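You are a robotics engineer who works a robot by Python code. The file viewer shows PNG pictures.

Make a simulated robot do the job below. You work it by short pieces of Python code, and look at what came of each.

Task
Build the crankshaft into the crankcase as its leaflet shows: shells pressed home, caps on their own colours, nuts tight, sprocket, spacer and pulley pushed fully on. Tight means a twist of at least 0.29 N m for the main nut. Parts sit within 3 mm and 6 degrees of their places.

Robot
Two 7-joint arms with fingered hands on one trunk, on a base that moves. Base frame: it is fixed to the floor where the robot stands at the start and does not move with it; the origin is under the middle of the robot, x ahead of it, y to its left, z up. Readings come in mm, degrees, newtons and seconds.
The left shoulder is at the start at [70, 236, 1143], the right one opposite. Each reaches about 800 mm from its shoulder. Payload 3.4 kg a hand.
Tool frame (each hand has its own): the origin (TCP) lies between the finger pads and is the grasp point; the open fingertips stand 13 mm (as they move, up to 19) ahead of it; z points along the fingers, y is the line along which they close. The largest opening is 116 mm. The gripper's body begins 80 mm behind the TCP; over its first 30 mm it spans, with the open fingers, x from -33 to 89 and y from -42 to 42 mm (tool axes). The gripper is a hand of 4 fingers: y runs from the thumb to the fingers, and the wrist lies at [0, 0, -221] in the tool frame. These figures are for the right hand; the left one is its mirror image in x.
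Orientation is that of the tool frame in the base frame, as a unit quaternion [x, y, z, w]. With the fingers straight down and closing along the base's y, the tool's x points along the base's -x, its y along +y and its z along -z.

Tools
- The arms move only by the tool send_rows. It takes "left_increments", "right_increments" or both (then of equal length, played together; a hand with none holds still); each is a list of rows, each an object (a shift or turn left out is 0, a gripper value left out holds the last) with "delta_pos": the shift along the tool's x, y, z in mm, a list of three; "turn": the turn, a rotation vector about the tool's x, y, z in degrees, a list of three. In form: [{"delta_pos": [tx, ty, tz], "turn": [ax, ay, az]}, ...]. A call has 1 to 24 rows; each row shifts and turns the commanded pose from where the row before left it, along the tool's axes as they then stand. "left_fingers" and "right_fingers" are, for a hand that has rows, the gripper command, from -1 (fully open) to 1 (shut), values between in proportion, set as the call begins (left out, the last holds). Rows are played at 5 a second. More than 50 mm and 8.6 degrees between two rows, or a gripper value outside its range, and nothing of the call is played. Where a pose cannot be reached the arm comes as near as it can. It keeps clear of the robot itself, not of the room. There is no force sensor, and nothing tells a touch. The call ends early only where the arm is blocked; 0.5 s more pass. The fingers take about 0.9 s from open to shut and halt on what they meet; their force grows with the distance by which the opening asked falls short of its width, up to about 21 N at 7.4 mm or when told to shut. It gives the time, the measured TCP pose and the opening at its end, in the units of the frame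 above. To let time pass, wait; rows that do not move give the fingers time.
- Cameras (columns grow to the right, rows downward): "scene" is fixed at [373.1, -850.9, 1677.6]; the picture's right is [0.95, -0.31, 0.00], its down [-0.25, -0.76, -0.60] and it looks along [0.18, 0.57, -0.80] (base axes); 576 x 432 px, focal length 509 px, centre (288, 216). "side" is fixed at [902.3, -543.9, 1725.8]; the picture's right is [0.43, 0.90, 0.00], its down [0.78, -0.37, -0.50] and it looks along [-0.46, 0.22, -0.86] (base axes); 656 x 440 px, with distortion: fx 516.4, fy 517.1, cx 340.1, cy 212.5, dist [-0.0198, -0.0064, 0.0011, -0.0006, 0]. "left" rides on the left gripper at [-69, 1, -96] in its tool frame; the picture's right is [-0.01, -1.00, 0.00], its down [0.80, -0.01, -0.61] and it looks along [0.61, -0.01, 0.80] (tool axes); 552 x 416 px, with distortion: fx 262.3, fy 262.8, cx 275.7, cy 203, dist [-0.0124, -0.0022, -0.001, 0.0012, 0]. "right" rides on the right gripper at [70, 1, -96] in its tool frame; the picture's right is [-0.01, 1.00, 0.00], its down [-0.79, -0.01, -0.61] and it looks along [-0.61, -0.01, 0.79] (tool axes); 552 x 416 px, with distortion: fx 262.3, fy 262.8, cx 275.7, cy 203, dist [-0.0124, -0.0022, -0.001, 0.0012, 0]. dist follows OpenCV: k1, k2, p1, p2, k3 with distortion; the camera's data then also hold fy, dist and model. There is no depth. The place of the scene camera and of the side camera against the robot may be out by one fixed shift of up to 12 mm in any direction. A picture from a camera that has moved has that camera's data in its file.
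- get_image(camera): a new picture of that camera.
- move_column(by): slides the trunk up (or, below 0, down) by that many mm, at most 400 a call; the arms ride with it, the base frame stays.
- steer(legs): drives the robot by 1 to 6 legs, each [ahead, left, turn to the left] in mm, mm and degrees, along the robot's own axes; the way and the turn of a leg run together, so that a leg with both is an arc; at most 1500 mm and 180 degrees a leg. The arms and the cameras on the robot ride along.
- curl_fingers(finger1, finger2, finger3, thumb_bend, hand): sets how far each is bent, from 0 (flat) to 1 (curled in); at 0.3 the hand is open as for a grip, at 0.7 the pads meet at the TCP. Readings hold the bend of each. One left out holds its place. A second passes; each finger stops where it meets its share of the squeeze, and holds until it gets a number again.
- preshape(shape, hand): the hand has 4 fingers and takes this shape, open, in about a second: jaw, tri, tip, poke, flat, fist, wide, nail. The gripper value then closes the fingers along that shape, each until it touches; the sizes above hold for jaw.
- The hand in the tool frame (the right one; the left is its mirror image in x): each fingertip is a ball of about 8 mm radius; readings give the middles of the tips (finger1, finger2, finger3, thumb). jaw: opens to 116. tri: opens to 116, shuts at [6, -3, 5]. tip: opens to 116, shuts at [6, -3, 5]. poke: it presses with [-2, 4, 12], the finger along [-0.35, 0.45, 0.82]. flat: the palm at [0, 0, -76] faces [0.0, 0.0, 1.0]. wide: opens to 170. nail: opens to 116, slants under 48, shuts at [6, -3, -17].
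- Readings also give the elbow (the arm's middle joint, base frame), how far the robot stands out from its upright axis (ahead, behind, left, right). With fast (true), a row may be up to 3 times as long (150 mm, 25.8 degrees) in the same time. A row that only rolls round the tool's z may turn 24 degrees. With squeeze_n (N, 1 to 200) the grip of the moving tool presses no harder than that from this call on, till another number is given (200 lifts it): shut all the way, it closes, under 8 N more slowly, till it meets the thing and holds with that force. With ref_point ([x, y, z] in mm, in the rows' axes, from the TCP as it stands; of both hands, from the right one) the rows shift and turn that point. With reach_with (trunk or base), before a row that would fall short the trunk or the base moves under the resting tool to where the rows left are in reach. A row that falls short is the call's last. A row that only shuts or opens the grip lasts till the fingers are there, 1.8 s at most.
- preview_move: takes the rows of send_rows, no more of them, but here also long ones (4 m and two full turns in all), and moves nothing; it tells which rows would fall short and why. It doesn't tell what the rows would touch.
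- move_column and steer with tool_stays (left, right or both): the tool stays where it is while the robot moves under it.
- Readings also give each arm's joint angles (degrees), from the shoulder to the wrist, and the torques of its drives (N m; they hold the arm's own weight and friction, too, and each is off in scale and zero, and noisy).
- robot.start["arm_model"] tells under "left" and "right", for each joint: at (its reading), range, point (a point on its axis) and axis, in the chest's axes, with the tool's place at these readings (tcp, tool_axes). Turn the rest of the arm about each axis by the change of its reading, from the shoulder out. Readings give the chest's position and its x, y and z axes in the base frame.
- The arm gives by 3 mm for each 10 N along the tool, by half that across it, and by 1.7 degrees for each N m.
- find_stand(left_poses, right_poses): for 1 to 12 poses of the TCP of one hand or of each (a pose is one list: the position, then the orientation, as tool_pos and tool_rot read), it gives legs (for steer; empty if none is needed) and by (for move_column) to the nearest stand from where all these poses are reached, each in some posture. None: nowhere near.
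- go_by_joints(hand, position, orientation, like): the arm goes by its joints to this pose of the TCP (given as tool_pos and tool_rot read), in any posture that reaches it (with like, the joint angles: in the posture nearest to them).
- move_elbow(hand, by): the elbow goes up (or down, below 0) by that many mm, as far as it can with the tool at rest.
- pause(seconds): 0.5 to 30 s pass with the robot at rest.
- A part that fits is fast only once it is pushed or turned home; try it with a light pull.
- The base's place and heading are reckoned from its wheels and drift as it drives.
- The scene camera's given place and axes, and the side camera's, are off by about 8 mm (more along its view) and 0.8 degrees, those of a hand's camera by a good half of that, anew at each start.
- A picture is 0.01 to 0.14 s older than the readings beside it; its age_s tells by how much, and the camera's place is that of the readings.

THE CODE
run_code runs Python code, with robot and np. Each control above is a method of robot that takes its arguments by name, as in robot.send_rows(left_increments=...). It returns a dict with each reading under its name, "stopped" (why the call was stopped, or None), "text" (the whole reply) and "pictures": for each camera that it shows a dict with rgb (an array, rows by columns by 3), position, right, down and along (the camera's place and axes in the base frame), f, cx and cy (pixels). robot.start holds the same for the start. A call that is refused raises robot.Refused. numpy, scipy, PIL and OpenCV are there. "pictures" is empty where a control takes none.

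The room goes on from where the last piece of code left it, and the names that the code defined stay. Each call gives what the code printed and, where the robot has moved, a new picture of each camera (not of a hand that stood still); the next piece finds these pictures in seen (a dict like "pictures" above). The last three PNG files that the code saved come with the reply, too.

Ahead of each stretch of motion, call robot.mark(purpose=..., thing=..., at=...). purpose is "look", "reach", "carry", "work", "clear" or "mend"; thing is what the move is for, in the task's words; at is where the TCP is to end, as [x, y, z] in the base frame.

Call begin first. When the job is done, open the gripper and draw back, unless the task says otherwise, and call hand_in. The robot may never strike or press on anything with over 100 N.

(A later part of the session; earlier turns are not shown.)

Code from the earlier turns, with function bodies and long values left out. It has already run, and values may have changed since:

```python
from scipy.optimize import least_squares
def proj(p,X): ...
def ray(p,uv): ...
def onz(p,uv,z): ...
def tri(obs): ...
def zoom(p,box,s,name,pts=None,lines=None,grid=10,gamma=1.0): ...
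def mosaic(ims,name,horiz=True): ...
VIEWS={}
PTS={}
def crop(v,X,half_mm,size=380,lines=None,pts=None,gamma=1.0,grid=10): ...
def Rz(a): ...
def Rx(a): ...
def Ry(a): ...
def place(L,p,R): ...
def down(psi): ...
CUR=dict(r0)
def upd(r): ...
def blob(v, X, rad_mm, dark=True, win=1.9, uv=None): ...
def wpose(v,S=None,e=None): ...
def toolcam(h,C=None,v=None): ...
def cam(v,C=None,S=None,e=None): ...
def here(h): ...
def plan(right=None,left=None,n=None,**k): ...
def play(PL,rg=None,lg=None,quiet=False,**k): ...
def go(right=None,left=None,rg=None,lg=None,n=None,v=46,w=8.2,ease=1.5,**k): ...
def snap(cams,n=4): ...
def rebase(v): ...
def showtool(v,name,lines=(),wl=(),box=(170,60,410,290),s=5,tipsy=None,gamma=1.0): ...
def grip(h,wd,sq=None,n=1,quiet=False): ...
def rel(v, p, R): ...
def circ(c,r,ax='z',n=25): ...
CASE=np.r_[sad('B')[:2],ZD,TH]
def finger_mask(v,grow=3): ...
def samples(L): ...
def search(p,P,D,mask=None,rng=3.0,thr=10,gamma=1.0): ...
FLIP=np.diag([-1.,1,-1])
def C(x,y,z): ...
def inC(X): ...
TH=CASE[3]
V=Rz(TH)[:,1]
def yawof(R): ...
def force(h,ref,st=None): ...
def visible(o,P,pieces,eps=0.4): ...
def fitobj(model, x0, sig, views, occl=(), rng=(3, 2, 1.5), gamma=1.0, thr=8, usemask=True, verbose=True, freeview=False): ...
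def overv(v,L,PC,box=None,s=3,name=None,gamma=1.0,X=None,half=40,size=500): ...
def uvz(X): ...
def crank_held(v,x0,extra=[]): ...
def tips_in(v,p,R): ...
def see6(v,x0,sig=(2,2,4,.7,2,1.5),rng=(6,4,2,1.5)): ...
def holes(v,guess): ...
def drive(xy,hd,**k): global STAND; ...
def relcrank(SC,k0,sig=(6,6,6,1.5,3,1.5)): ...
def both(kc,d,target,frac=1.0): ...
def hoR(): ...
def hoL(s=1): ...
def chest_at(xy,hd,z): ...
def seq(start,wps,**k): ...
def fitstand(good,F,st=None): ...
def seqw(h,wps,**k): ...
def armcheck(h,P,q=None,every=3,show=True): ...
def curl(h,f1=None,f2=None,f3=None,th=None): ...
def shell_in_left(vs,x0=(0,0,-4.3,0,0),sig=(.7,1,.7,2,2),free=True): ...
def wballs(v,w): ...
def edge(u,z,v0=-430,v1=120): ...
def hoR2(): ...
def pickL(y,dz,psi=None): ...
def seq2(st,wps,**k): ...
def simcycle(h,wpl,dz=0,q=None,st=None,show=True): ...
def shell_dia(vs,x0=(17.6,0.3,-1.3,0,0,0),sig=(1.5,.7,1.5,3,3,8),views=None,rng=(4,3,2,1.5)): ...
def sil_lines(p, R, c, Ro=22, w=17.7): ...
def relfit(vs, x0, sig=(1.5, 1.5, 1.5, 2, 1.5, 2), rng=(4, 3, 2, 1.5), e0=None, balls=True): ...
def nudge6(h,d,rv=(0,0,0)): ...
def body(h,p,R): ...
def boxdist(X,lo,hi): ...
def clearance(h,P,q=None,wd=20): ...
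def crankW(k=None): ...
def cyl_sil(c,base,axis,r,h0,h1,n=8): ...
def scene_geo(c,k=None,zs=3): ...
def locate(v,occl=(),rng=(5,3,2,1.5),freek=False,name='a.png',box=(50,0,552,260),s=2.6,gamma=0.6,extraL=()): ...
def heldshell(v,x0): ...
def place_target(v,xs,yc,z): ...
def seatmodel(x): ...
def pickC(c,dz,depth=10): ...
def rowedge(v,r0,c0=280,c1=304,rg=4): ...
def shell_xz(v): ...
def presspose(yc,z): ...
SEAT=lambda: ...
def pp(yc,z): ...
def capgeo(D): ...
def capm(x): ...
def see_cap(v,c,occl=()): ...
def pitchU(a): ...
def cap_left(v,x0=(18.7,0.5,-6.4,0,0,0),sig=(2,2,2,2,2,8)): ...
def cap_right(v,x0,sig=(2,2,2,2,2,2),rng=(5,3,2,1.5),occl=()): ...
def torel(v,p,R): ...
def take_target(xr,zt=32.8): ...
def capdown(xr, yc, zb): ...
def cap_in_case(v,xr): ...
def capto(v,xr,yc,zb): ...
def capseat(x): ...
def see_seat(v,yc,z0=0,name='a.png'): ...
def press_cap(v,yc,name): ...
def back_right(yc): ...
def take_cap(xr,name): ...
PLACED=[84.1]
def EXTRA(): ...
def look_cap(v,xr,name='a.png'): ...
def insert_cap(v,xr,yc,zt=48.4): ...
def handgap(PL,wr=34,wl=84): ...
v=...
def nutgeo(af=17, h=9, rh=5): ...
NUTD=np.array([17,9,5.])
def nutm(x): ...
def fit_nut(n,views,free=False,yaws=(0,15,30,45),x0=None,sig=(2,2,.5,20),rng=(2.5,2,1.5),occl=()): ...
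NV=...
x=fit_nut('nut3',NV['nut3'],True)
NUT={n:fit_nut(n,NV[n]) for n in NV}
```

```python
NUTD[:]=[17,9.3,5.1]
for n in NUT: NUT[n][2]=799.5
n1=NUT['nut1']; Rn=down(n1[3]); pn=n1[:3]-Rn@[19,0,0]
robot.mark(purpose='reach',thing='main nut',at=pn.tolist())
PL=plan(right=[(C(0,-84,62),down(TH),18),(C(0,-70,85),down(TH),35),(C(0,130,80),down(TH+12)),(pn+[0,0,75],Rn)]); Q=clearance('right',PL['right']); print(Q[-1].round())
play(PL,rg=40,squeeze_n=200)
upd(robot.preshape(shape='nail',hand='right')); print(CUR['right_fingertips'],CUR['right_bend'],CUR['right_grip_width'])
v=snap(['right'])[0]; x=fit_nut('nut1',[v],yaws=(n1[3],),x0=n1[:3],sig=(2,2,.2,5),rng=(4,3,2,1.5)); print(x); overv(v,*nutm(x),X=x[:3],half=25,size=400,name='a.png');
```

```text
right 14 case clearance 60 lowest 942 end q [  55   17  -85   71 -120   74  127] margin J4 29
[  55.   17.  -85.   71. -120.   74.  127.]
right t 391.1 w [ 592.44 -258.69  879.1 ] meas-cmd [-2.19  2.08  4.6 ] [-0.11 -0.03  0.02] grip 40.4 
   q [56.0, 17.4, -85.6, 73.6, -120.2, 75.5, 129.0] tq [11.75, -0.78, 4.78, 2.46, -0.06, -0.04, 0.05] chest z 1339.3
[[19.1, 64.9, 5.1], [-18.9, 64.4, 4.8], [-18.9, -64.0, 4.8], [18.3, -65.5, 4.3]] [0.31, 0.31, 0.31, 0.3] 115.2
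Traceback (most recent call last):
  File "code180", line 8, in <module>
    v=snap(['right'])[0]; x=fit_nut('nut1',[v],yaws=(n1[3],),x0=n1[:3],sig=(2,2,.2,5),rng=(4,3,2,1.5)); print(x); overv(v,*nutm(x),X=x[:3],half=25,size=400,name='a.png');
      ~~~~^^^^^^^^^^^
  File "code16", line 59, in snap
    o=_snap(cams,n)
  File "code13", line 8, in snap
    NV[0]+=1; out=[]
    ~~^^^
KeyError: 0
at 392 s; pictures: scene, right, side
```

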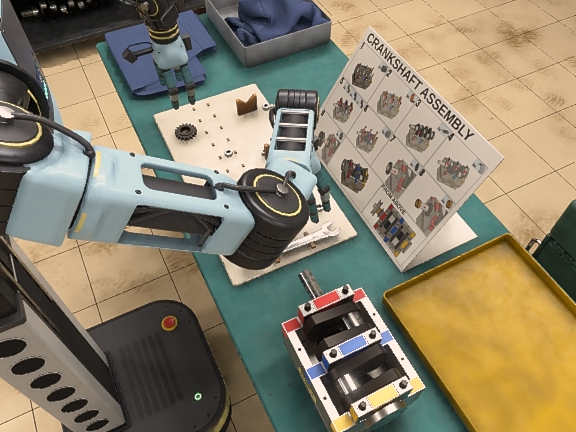

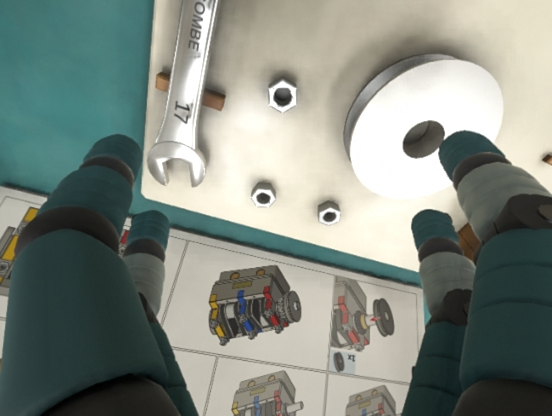

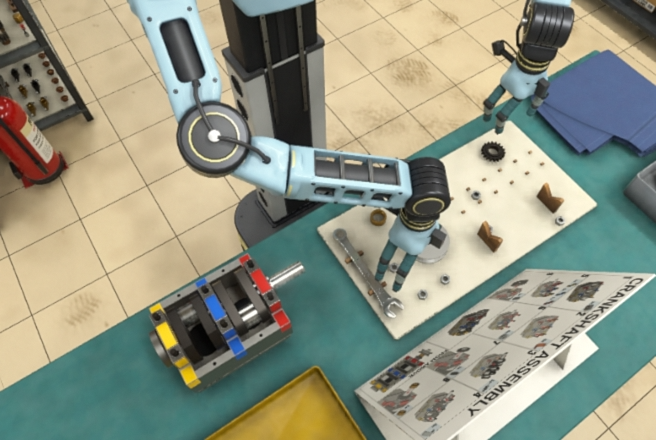

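```python
NUTV=NV; NV=[137]
v=snap(['right'])[0]; x=fit_nut('nut1',[v],yaws=(n1[3],),x0=n1[:3],sig=(2,2,.2,5),rng=(4,3,2,1.5)); print(x); n1=NUT['nut1']=x
Rn=down(n1[3]); p,R=rel(v,n1[:3]-Rn@[19,0,0]+[0,0,35],Rn)
go(right=[(p,R,12)],ease=1,rg=27); print(CUR['right_fingertips'],CUR['right_bend'])
v=snap(['right'])[0]; x=fit_nut('nut1',[v],yaws=(n1[3],),x0=n1[:3],sig=(2,2,.2,5),rng=(4,3,2,1.5)); print(x)
showtool(v,'a.png',wl=nutm(x)[0],box=(160,70,420,290),s=4);
```

```text
views ['right138']
[ 577.96 -269.16  799.48   26.39]
right t 394.5 w [ 594.78 -263.22  830.8 ] meas-cmd [-1.27 -0.55  0.73] [ 0.17 -0.1  -0.05] grip 26.7 
   q [52.3, 13.9, -86.5, 63.8, -121.5, 69.2, 126.6] tq [11.76, -1.12, 4.31, 2.62, 0.12, -0.04, -0.01] chest z 1339.3
[[19.1, 21.7, -17.5], [-19.2, 20.4, -17.6], [-18.6, -22.2, -17.4], [18.2, -20.7, -16.2]] [0.65, 0.65, 0.65, 0.48]
views ['right139']
[ 577.34 -270.39  799.4    31.06]
at 395 s; pictures: scene, right, side, a.png
```

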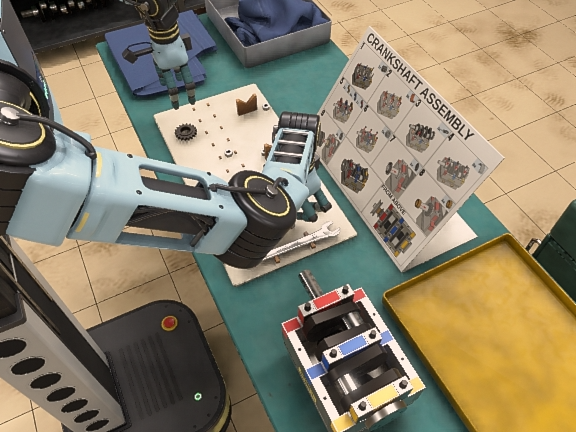

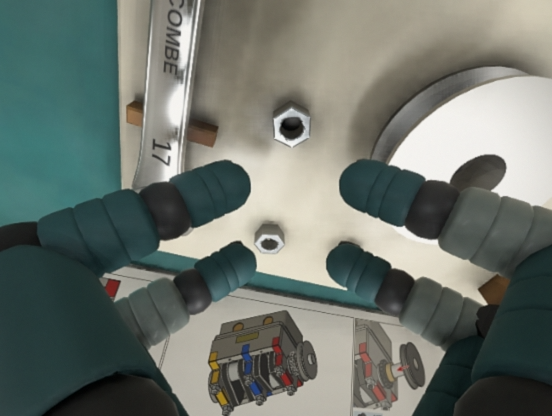

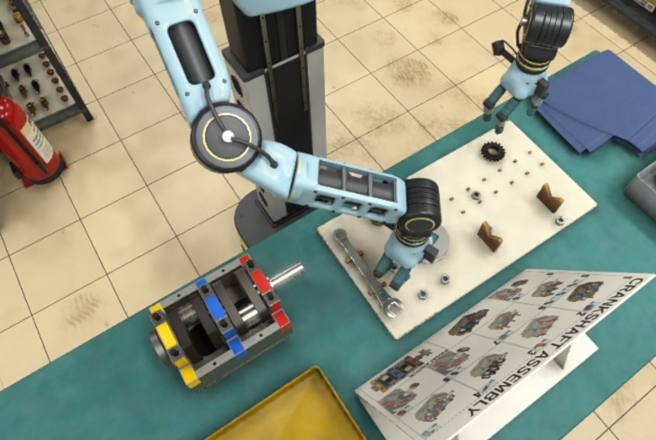

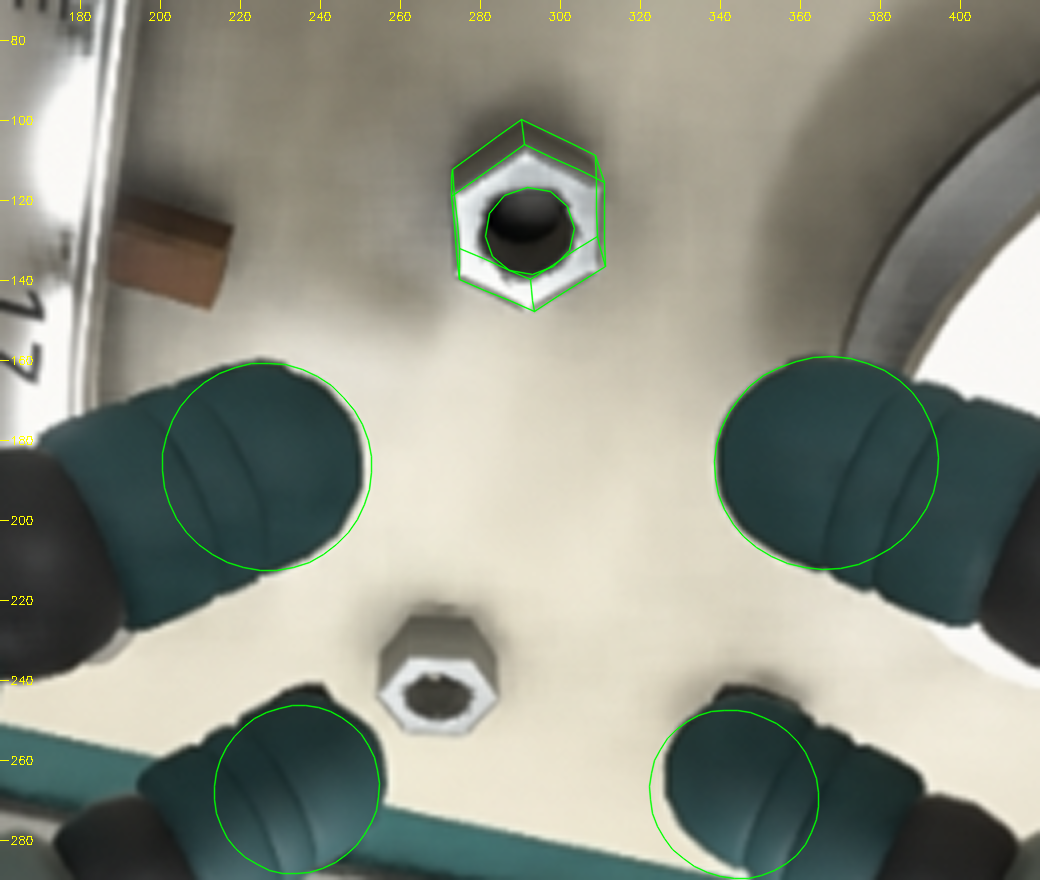

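```python
tc=toolcam('right',v=v)
def onx(c,uv,x):
    r=ray(c,uv)[0]; return c['position']+r*(x-c['position'][0])/r[0]
for n,uv,xx in [('DIP th',(163,210),19),('DIP f1',(437,208),19),('mid end th',(45,240),19),('DIP f3',(197,290),-19),('DIP f2',(397,291),-19),('mid end f2',(480,325),-19),('mid end f3',(115,325),-19),('nail f3',(237,241),-15),('nail f2',(345,241),-15)]: print(n,onx(tc,uv,xx))
vs=snap(['side','scene']); tp,tR=wpose(v); X=tp+tR@[0,0,-30]
mosaic([crop(w,X,90,640) for w in vs],'a.png');
```

```text
DIP th [ 19.   -36.21 -28.7 ]
DIP f1 [ 19.    38.1  -28.42]
mid end th [ 19.   -61.09 -40.18]
DIP f3 [-19.   -34.52 -27.61]
DIP f2 [-19.    37.62 -28.15]
mid end f2 [-19.    59.71 -40.98]
mid end f3 [-19.   -58.25 -40.95]
nail f3 [-15.   -22.07  -6.8 ]
nail f2 [-15.    22.7   -7.01]
views ['side140', 'scene140']
at 395 s; pictures: a.png
```

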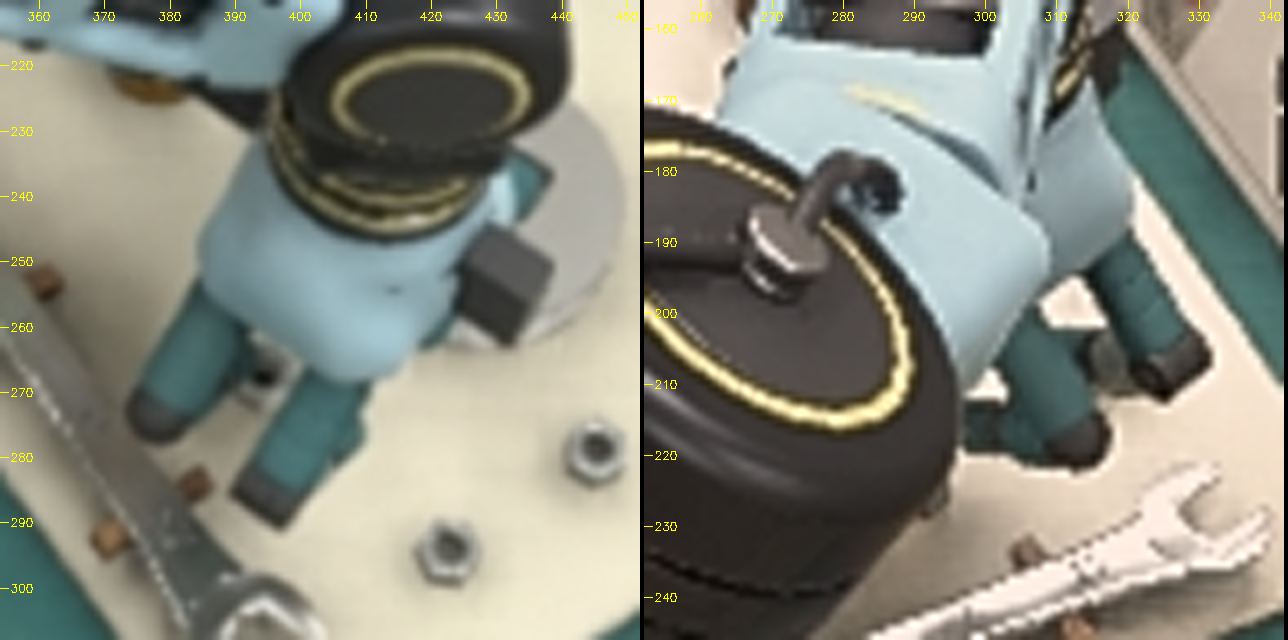

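```python
upd(robot.preshape(shape='jaw',hand='right'))
n1=NUT['nut1']=np.r_[577.5,-270.0,799.5,28.8]
Rn=down(n1[3]); p,R=rel(v,n1[:3]-Rn@[19,0,0]+[0,0,4.7+12],Rn)
p0,R0=here('right')
go(right=[(p0,R0),(p0+[0,0,-1],R0,0.4),(p,R,8)],ease=0.01,rg=28); print(CUR['right_fingertips'])
v=snap(['right'])[0]; x=fit_nut('nut1',[v],yaws=(n1[3],),x0=n1[:3],sig=(2,2,.2,5),rng=(4,3,2,1.5)); tp,tR=wpose(v); print(x,'in tool',tR.T@(x[:3]-tp),yawof(tR))
showtool(v,'a.png',wl=nutm(x)[0],box=(190,70,400,250),s=4);
```

```text
right t 398.4 w [ 594.13 -259.41  818.1 ] meas-cmd [-1.51  0.2   3.02] [ 0.26  0.22 -0.24] grip 28.6 
   q [51.6, 11.1, -87.0, 58.8, -121.1, 67.4, 122.5] tq [11.56, -1.31, 3.73, 2.37, -0.02, -0.05, -0.01] chest z 1339.3
[[18.8, 21.6, 5.1], [-18.6, 21.5, 5.5], [-19.1, -21.8, 4.7], [18.7, -22.0, 4.6]]
views ['right141']
[ 576.8  -269.94  799.38   30.04] in tool [20.47 -0.89 19.25] 28.664153686559803
at 398 s; pictures: scene, right, side, a.png
```

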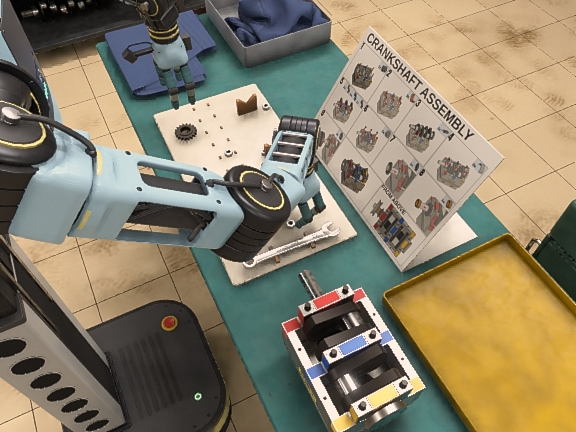

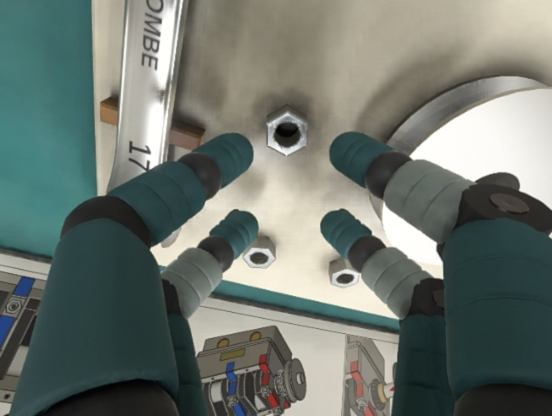

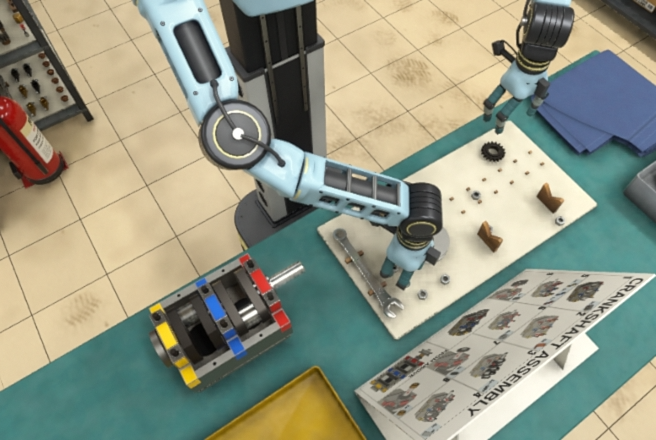

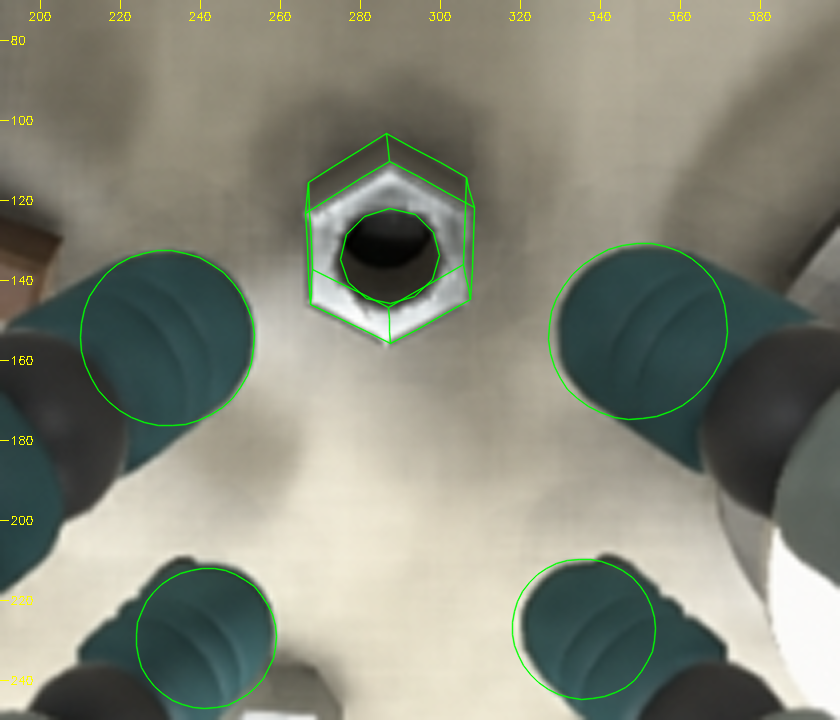

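```python
ref=dict(CUR)
go(right=[nudge6('right',[1.0,-1.0,16.0],[0,0,-0.8])+(6,)],ease=1); F=force('right',ref); print(CUR['right_fingertips'])
v=snap(['right'])[0]; x=fit_nut('nut1',[v],yaws=(x[3],),x0=n1[:3],sig=(2,2,.2,5),rng=(4,3,2,1.5)); tp,tR=wpose(v); print(x,'in tool',tR.T@(x[:3]-tp),yawof(tR))
showtool(v,'a.png',wl=nutm(x)[0],box=(190,70,400,250),s=4);
```

```text
right t 399.5 w [ 595.63 -259.93  803.8 ] meas-cmd [0.38 1.09 4.72] [ 0.13 -0.17 -0.1 ] grip 29.6 
   q [50.6, 9.4, -87.5, 54.7, -121.3, 65.1, 120.1] tq [8.28, -0.58, 1.96, 1.38, 0.11, 0.12, -0.04] chest z 1340.0
   push on the world F [-0.18  0.13 -7.82] M [-0.11  0.17  0.03]
[[18.5, 21.7, 4.7], [-18.6, 22.1, 4.7], [-19.1, -21.8, 4.7], [18.7, -22.0, 4.6]]
views ['right142']
[ 578.45 -268.78  797.6    29.71] in tool [19.44  1.22  6.77] 29.576530234933866
at 400 s; pictures: scene, right, side, a.png
```

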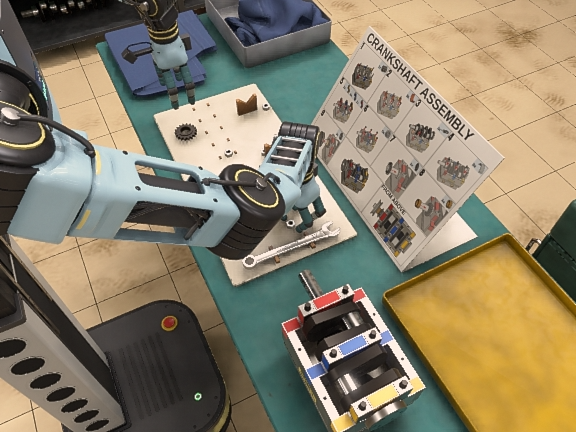

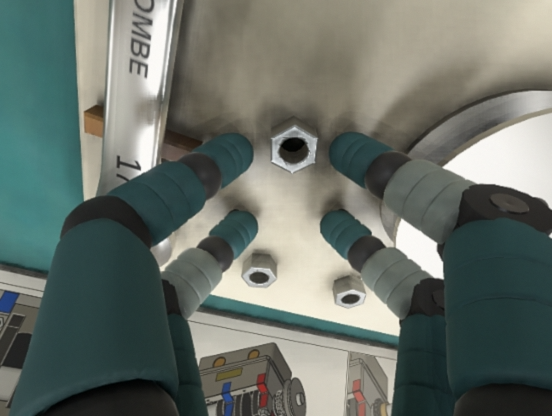

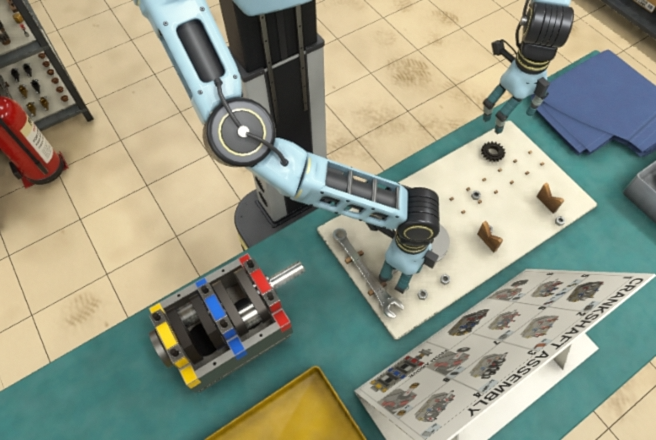

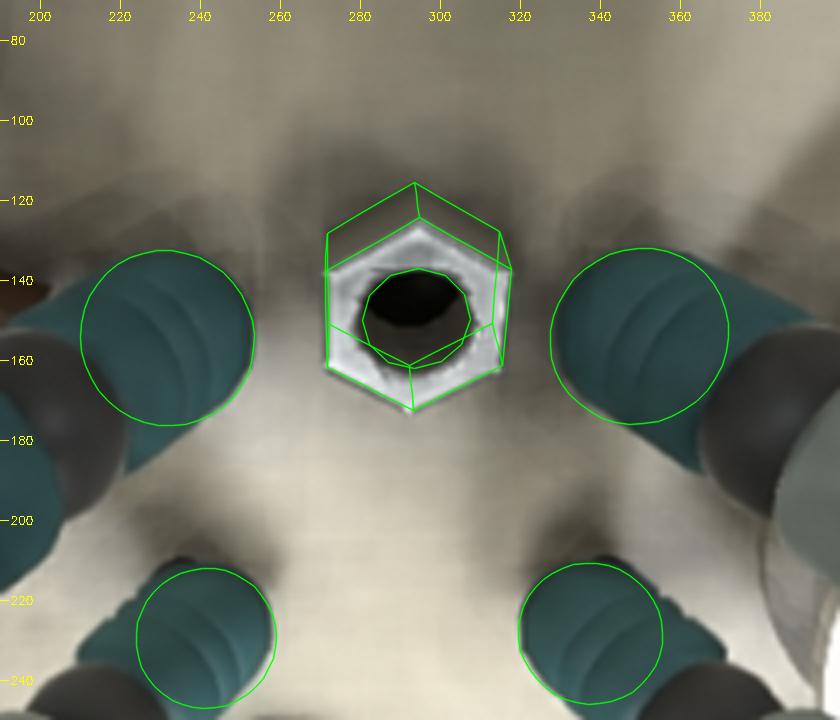

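```python
grip('right',7,sq=5,n=2)
v=snap(['right'])[0]
def nut_tool(v,x0,sig=(1.5,1.5,1,5,4,8),rng=(4,3,2,1.5),name='a.png',wl=()):
    # nut in the tool frame: top face centre, turn about z, tilt about x and y
    tp,tR=wpose(v); L0,P0=nutgeo(*NUTD); x0=np.array(x0,float); sig=np.array(sig,float); x=x0.copy(); c=toolcam('right',v=v); c['rgb']=VIEWS[v]['pic']['rgb']
    def m(x): R=FLIP@Ry(x[5])@Rx(x[4])@Rz(x[3]); return place(L0,x[:3],R),place(P0,x[:3],R)
    for rg in rng:
        L,PC=m(x); P,D=samples(L); vi=np.where(visible(c['position'],P,PC,eps=0.15))[0]; i,u,n=search(c,P[vi],D[vi],finger_mask(v,1),rg,8,0.8); i=vi[i]
        def res(z):
            r=((proj(c,samples(m(z)[0])[0][i])-u)*n).sum(1)/0.6; return np.r_[np.sign(r)*np.sqrt(np.log1p(r**2)),(z-x0)/sig]
        x=least_squares(res,x,x_scale=sig).x
    print('nut in tool',x,'n',len(i))
    if name:
        L,PC=m(x); P,D=samples(L); seg=np.concatenate([np.stack([l[:-1],l[1:]],1) for l in L]); vi=visible(c['position'],P,PC,eps=0.15)
        showtool(v,name,lines=list(seg[vi]),wl=wl,box=(220,90,360,220),s=6)
    return x
xn=nut_tool(v,[19,0,5.5,0,0,0])
```

```text
right t 400.5 w [ 595.6  -262.33  802.3 ] meas-cmd [ 0.38 -1.31  3.22] [-0.26 -0.04 -0.1 ] grip 18.3 
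   q [50.6, 9.2, -87.5, 54.3, -121.4, 65.3, 120.0] tq [9.15, -1.48, 2.53, 1.98, 0.41, 0.0, -0.01] chest z 1340.0
   tips [[19.0, 12.6, 2.4], [-18.8, 9.2, 2.3], [-18.9, -9.4, 2.2], [19.2, -16.1, 2.9]]
views ['right143']
nut in tool [19.08 -1.08  5.43  0.56 -0.22  5.59] n 22
at 401 s; pictures: scene, right, side, a.png
```

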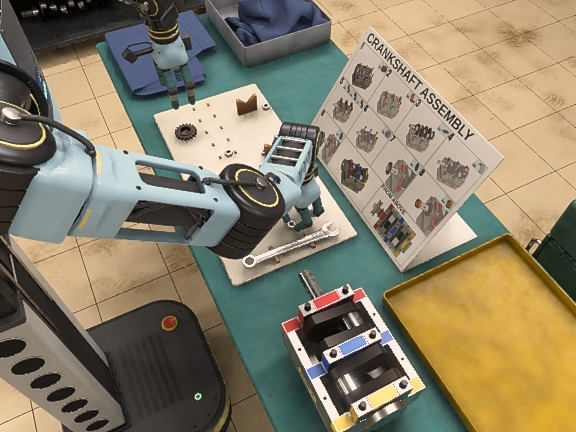

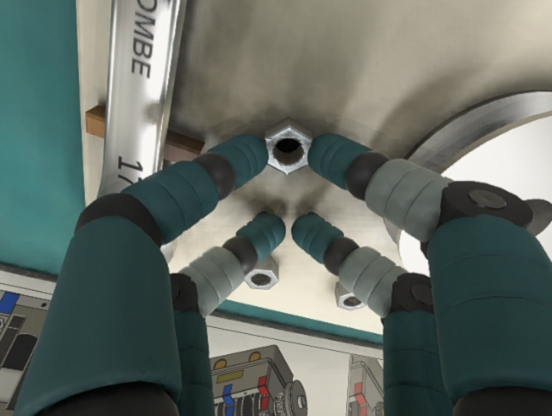

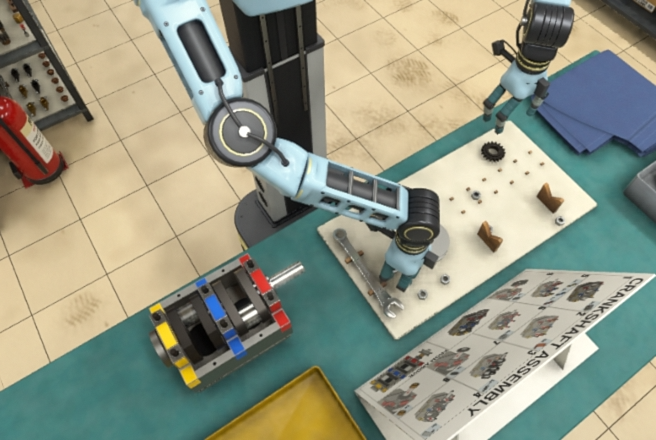

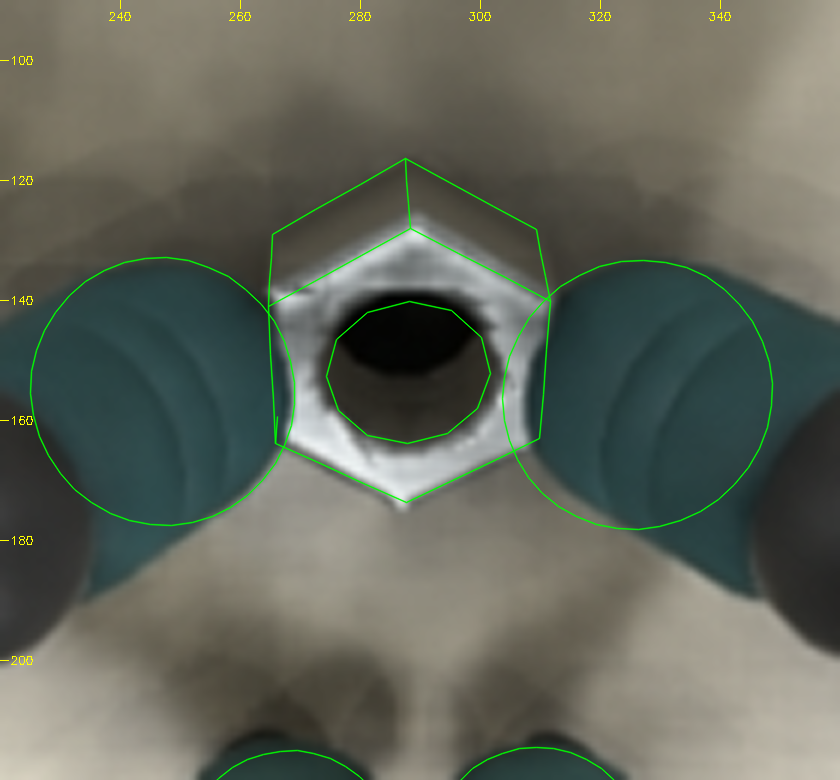

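```python
robot.mark(purpose='carry',thing='main nut',at=C(34,-84,58).tolist())
p,R=here('right'); go(right=[(p+[0,0,24],R,8)],ease=0.01); print(CUR['right_fingertips'])
v=snap(['right'])[0]; xn=nut_tool(v,[19.3,-1,4,0,0,0],sig=(1.5,1.5,1.5,5,4,4))
```

```text
right t 401.9 w [ 595.02 -260.82  824.5 ] meas-cmd [-0.22  0.19  1.42] [-0.01 -0.09 -0.1 ] grip 17.5 
   q [52.1, 12.4, -87.1, 61.5, -121.4, 68.5, 123.0] tq [12.56, -0.73, 4.15, 2.84, 0.1, 0.11, -0.01] chest z 1339.7
[[18.9, 14.0, 4.2], [-18.8, 7.9, 2.2], [-18.9, -9.4, 2.2], [19.2, -16.1, 2.9]]
views ['right144']
nut in tool [19.93 -0.78  3.44 -1.41  1.01  4.11] n 25
at 402 s; pictures: scene, right, side, a.png
```

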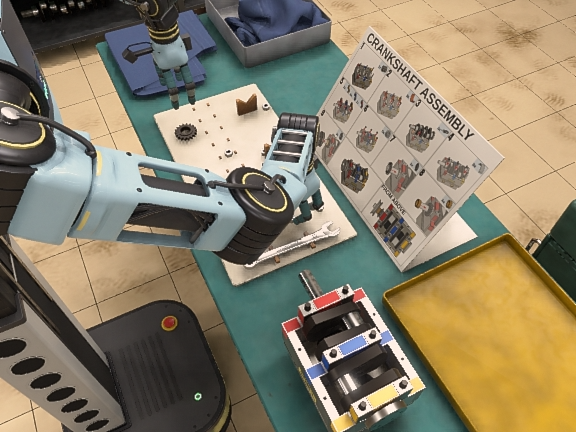

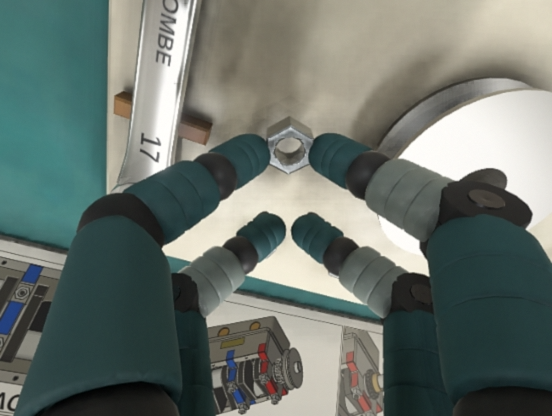

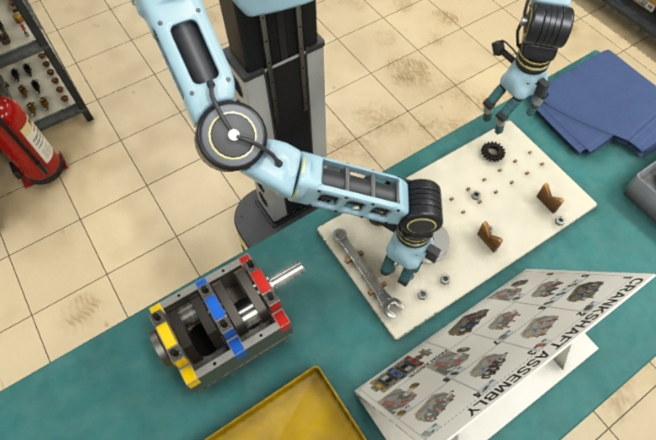

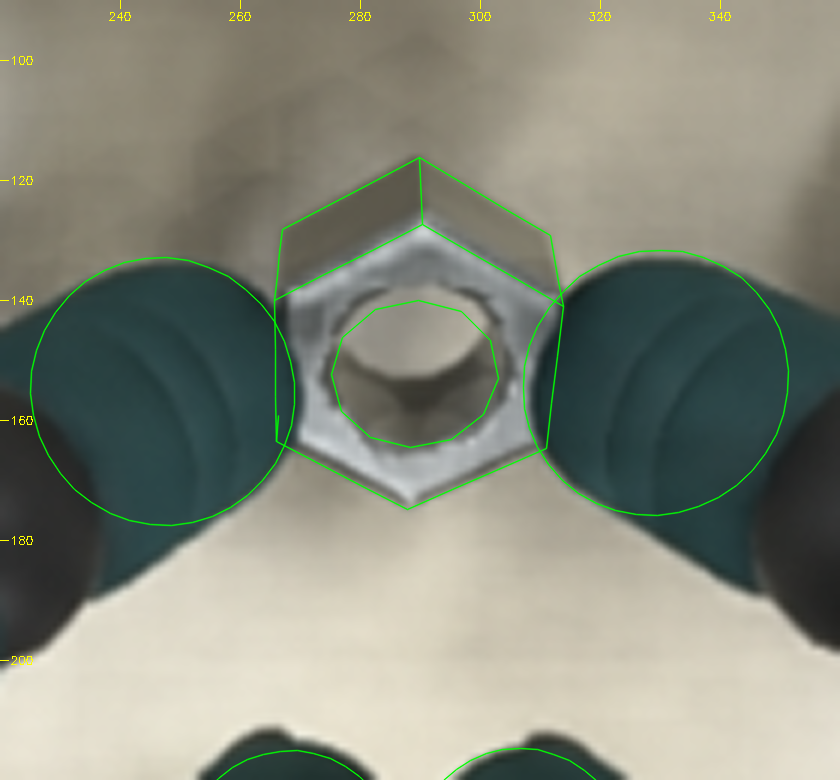

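```python
def nutpose(xn,st,ztop,psi):
    R=down(psi); return C(st[0],st[1],ztop)-R@xn[:3],R
ST=(34,-84.1); PSI=TH+120
rebase(v); p,R=here('right'); pt,Rt=nutpose(xn,ST,68,PSI)
PL=plan(right=[(p+[0,0,60],down(40)),(C(30,200,85),down(62)),(pt+[0,0,22]+V*25,down(PSI-8)),(pt,Rt,15)],v=42); Q=clearance('right',PL['right'])
play(PL)
v=snap(['right'])[0]; xn=nut_tool(v,xn,name=None)
def nut_occl(v,xn):
    tp,tR=wpose(v); return place(nutgeo(*NUTD)[1],tp+tR@xn[:3],tR@FLIP@Rz(xn[3]))
locate(v,nut_occl(v,xn),box=(100,0,500,300),s=3); tp,tR=wpose(v); print('nut in case',inC(tp+tR@xn[:3]))
```

```text
right 17 case clearance 86 lowest 906 end q [ 62  81 -85  94 -96  68 -15] margin J4 33
right t 405.9 w [ 595.91 -670.06  972.9 ] meas-cmd [-0.67 -1.28  2.14] [ 0.21 -0.1  -0.15] grip 17.1 
   q [59.8, 81.4, -82.3, 94.3, -96.4, 68.0, -15.4] tq [7.23, 6.09, 5.8, 0.78, -0.08, -0.05, 0.03] chest z 1340.5
views ['right145']
nut in tool [20.2  -0.12  3.15 -2.06 -3.91  4.97] n 30
right145 n 221 med 0.46 eps [ 0.42 -1.39 -0.47 -0.05  0.03  0.09] crank 
tool in case [ 23.78 -69.48  72.9 ] [ -0.1   -0.14 119.98] cmd [ 23.36 -67.22  71.44]
nut in case [ 33.98 -86.91  69.77]
at 406 s; pictures: scene, right, side, a.png
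```

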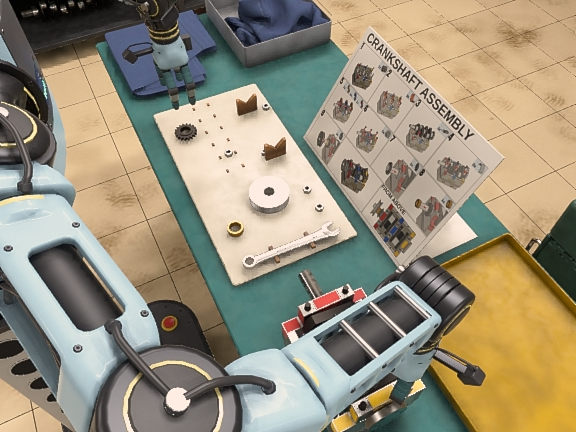

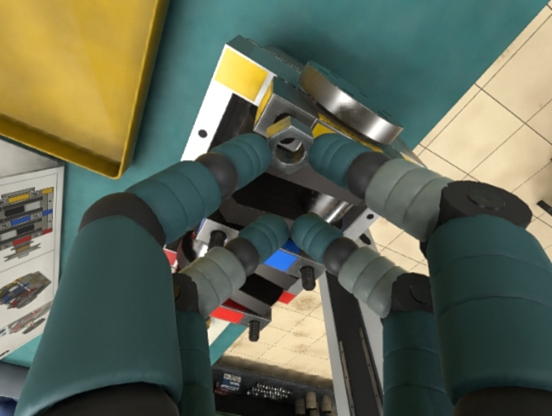

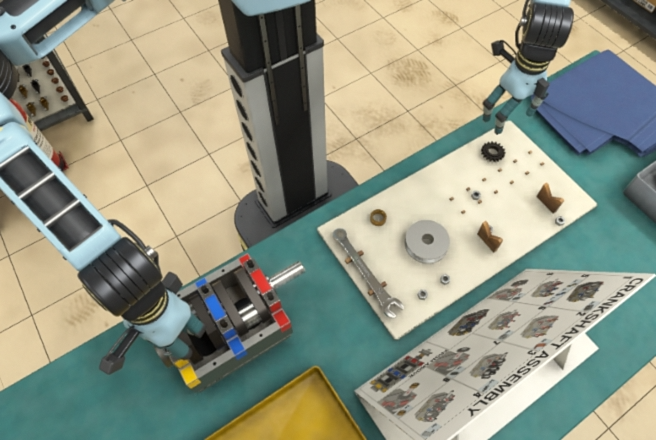

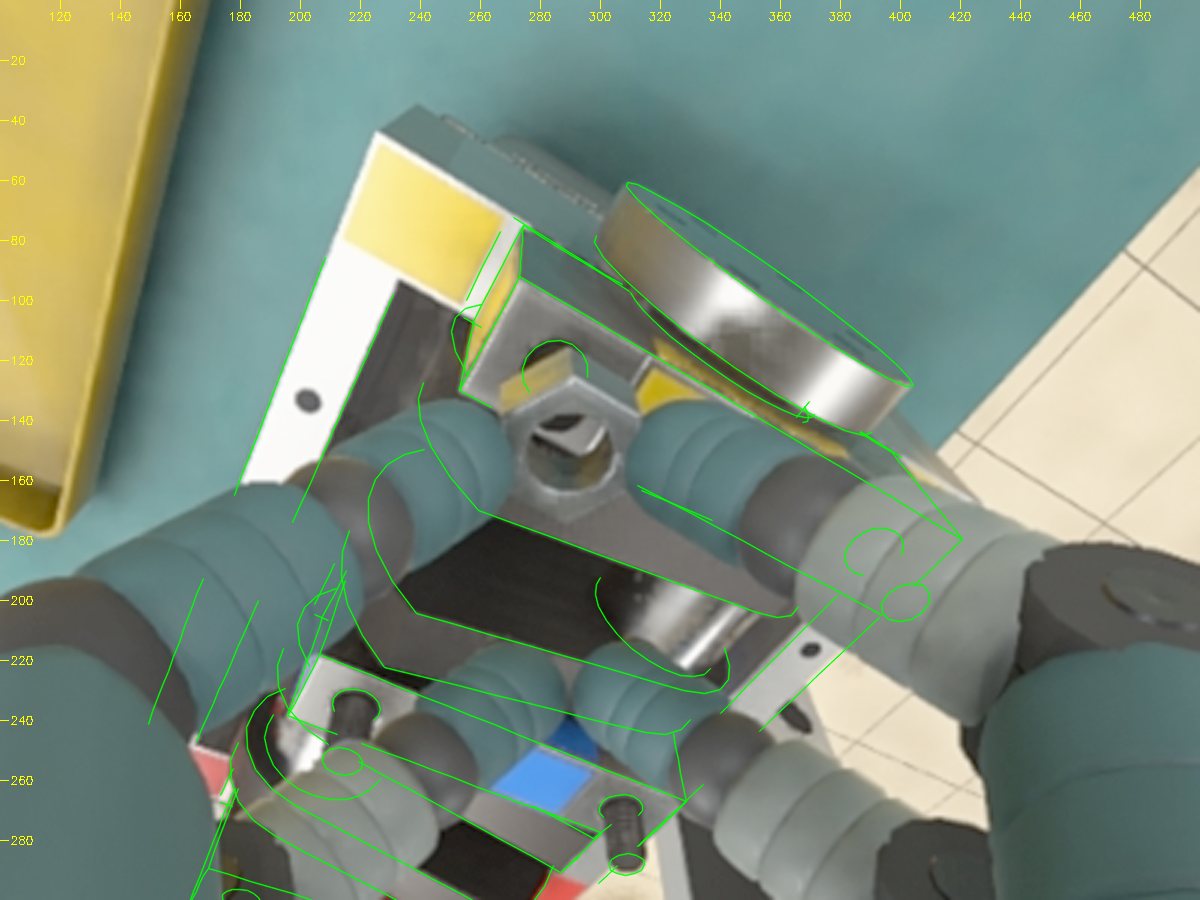

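```python
xn=np.array([20.0,-0.2,3.7,-1.5,0,3.])
p,R=rel(v,*nutpose(xn,ST,61.8,PSI)); go(right=[(p,R,8)],ease=0.01)
def look_nut(xn,ST,fit=True,name='a.png'):
    v=snap(['right'])[0]
    if fit: xn=nut_tool(v,xn,sig=(1,1,.4,5,2,3),name=None)
    locate(v,nut_occl(v,xn),name=None); tp,tR=wpose(v); R=tR@FLIP@Ry(xn[5])@Rx(xn[4])@Rz(xn[3]); pc=tp+tR@xn[:3]
    print('nut top in case',inC(pc),'bottom',inC(pc-R[:,2]*9))
    L,PC=place(nutgeo(*NUTD)[0],pc,R),nut_occl(v,xn); c=cam(v)
    a=zoom(c,(245,100,335,190),7,None,gamma=.6,grid=20); b=zoom(c,(245,100,335,190),7,None,gamma=.6,grid=20,lines=[proj(c,l) for l in L[0:18:3]+[L[18],circ([0,0,-9],5.1)@R.T+pc]]+[proj(c,circ([ST[0],ST[1],50.6],4.2)@Rz(TH).T+CASE[:3])])
    mosaic([a,b],name); return v,xn
v,xn=look_nut(xn,ST)
```

```text
right t 407.4 w [ 595.33 -668.36  965.8 ] meas-cmd [-0.94 -2.16  2.44] [ 0.11 -0.28 -0.18] grip 17.2 
   q [59.0, 80.7, -82.7, 94.2, -97.1, 66.9, -14.5] tq [7.55, 6.3, 5.84, 0.94, -0.04, -0.01, 0.04] chest z 1340.5
views ['right146']
nut in tool [20.45 -0.4   3.42 -1.56 -1.35  1.49] n 35
right146 n 228 med 0.42 eps [-0.51  0.   -0.98 -0.    0.04  0.07] crank 
tool in case [ 23.38 -65.17  64.73] [ -0.17  -0.1  119.96] cmd [ 23.41 -64.63  64.04]
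nut top in case [ 33.95 -82.68  61.34] bottom [ 34.28 -82.78  52.35]
at 407 s; pictures: scene, right, side, a.png
```

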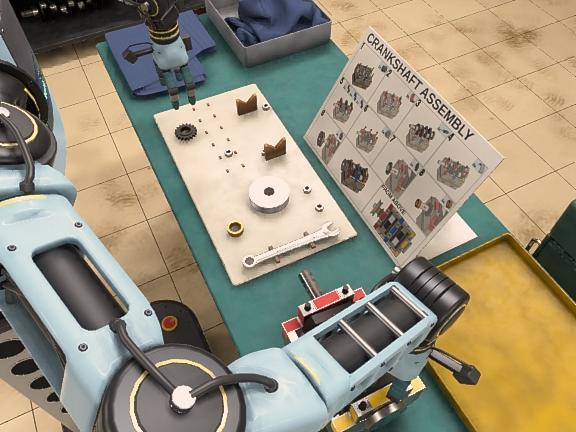

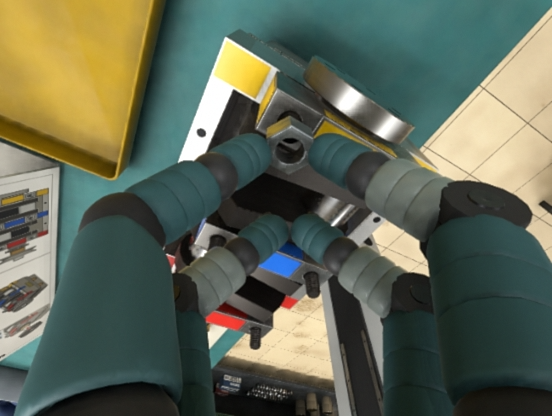

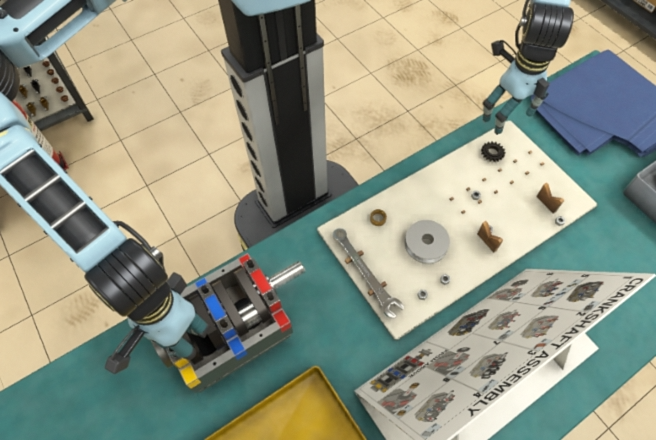

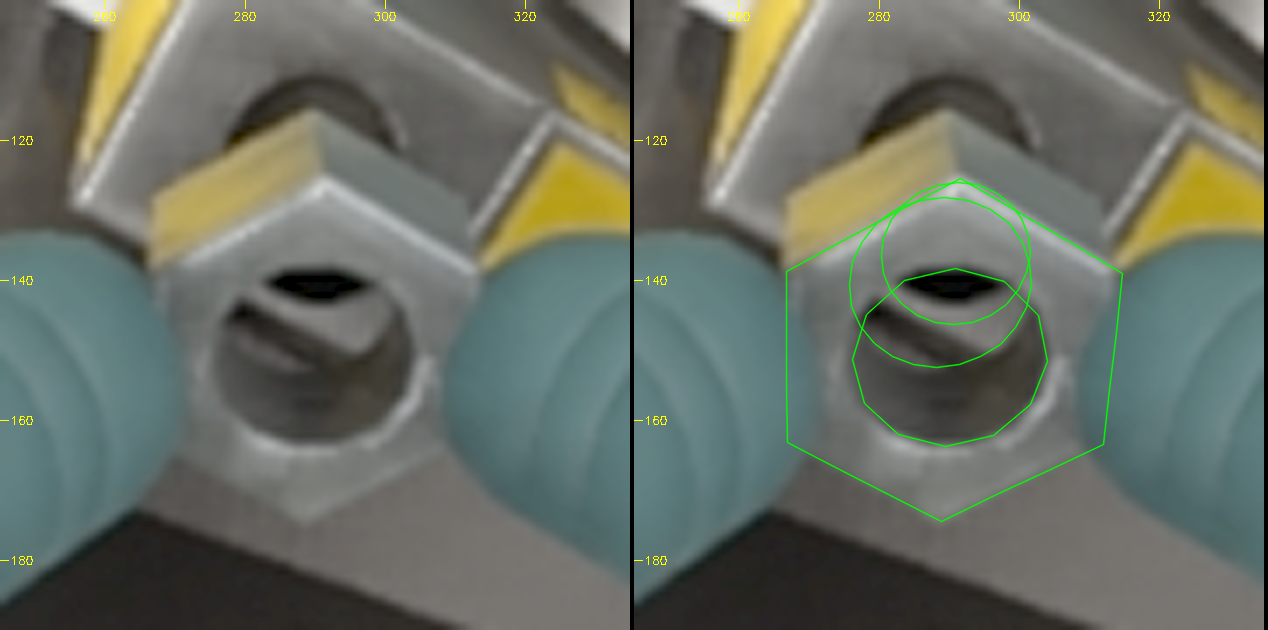

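```python
ref=dict(CUR)
go(right=[nudge6('right',[1.3,0.6,0.3])+(2,),nudge6('right',[1.3,0.6,3.3])+(3,)],ease=0.01); F=force('right',ref); print(CUR['right_fingertips'])
v,xn=look_nut(xn,ST)
```

```text
right t 408.4 w [ 596.03 -668.56  961.6 ] meas-cmd [-0.57 -0.96  1.54] [ 0.11 -0.28 -0.18] grip 17.3 
   q [58.8, 80.3, -82.8, 93.5, -97.1, 66.5, -14.8] tq [6.99, 5.45, 5.17, 0.72, -0.05, -0.08, 0.05] chest z 1340.6
   push on the world F [ 2.27  0.24 -3.32] M [-0.04  0.43 -0.01]
[[19.6, 13.2, 2.5], [-18.8, 7.9, 2.2], [-19.4, -7.9, 1.2], [19.6, -16.1, 3.2]]
views ['right147']
nut in tool [20.31 -0.72  2.94 -1.69 -0.06  4.38] n 31
right147 n 217 med 0.44 eps [-0.26  0.08 -1.12 -0.02  0.07  0.09] crank 
tool in case [ 23.98 -66.3   61.79] [ -0.17  -0.07 119.99] cmd [ 23.54 -66.06  60.74]
nut top in case [ 34.76 -83.53  58.89] bottom [ 35.14 -84.13  49.91]
at 408 s; pictures: scene, right, side, a.png
```

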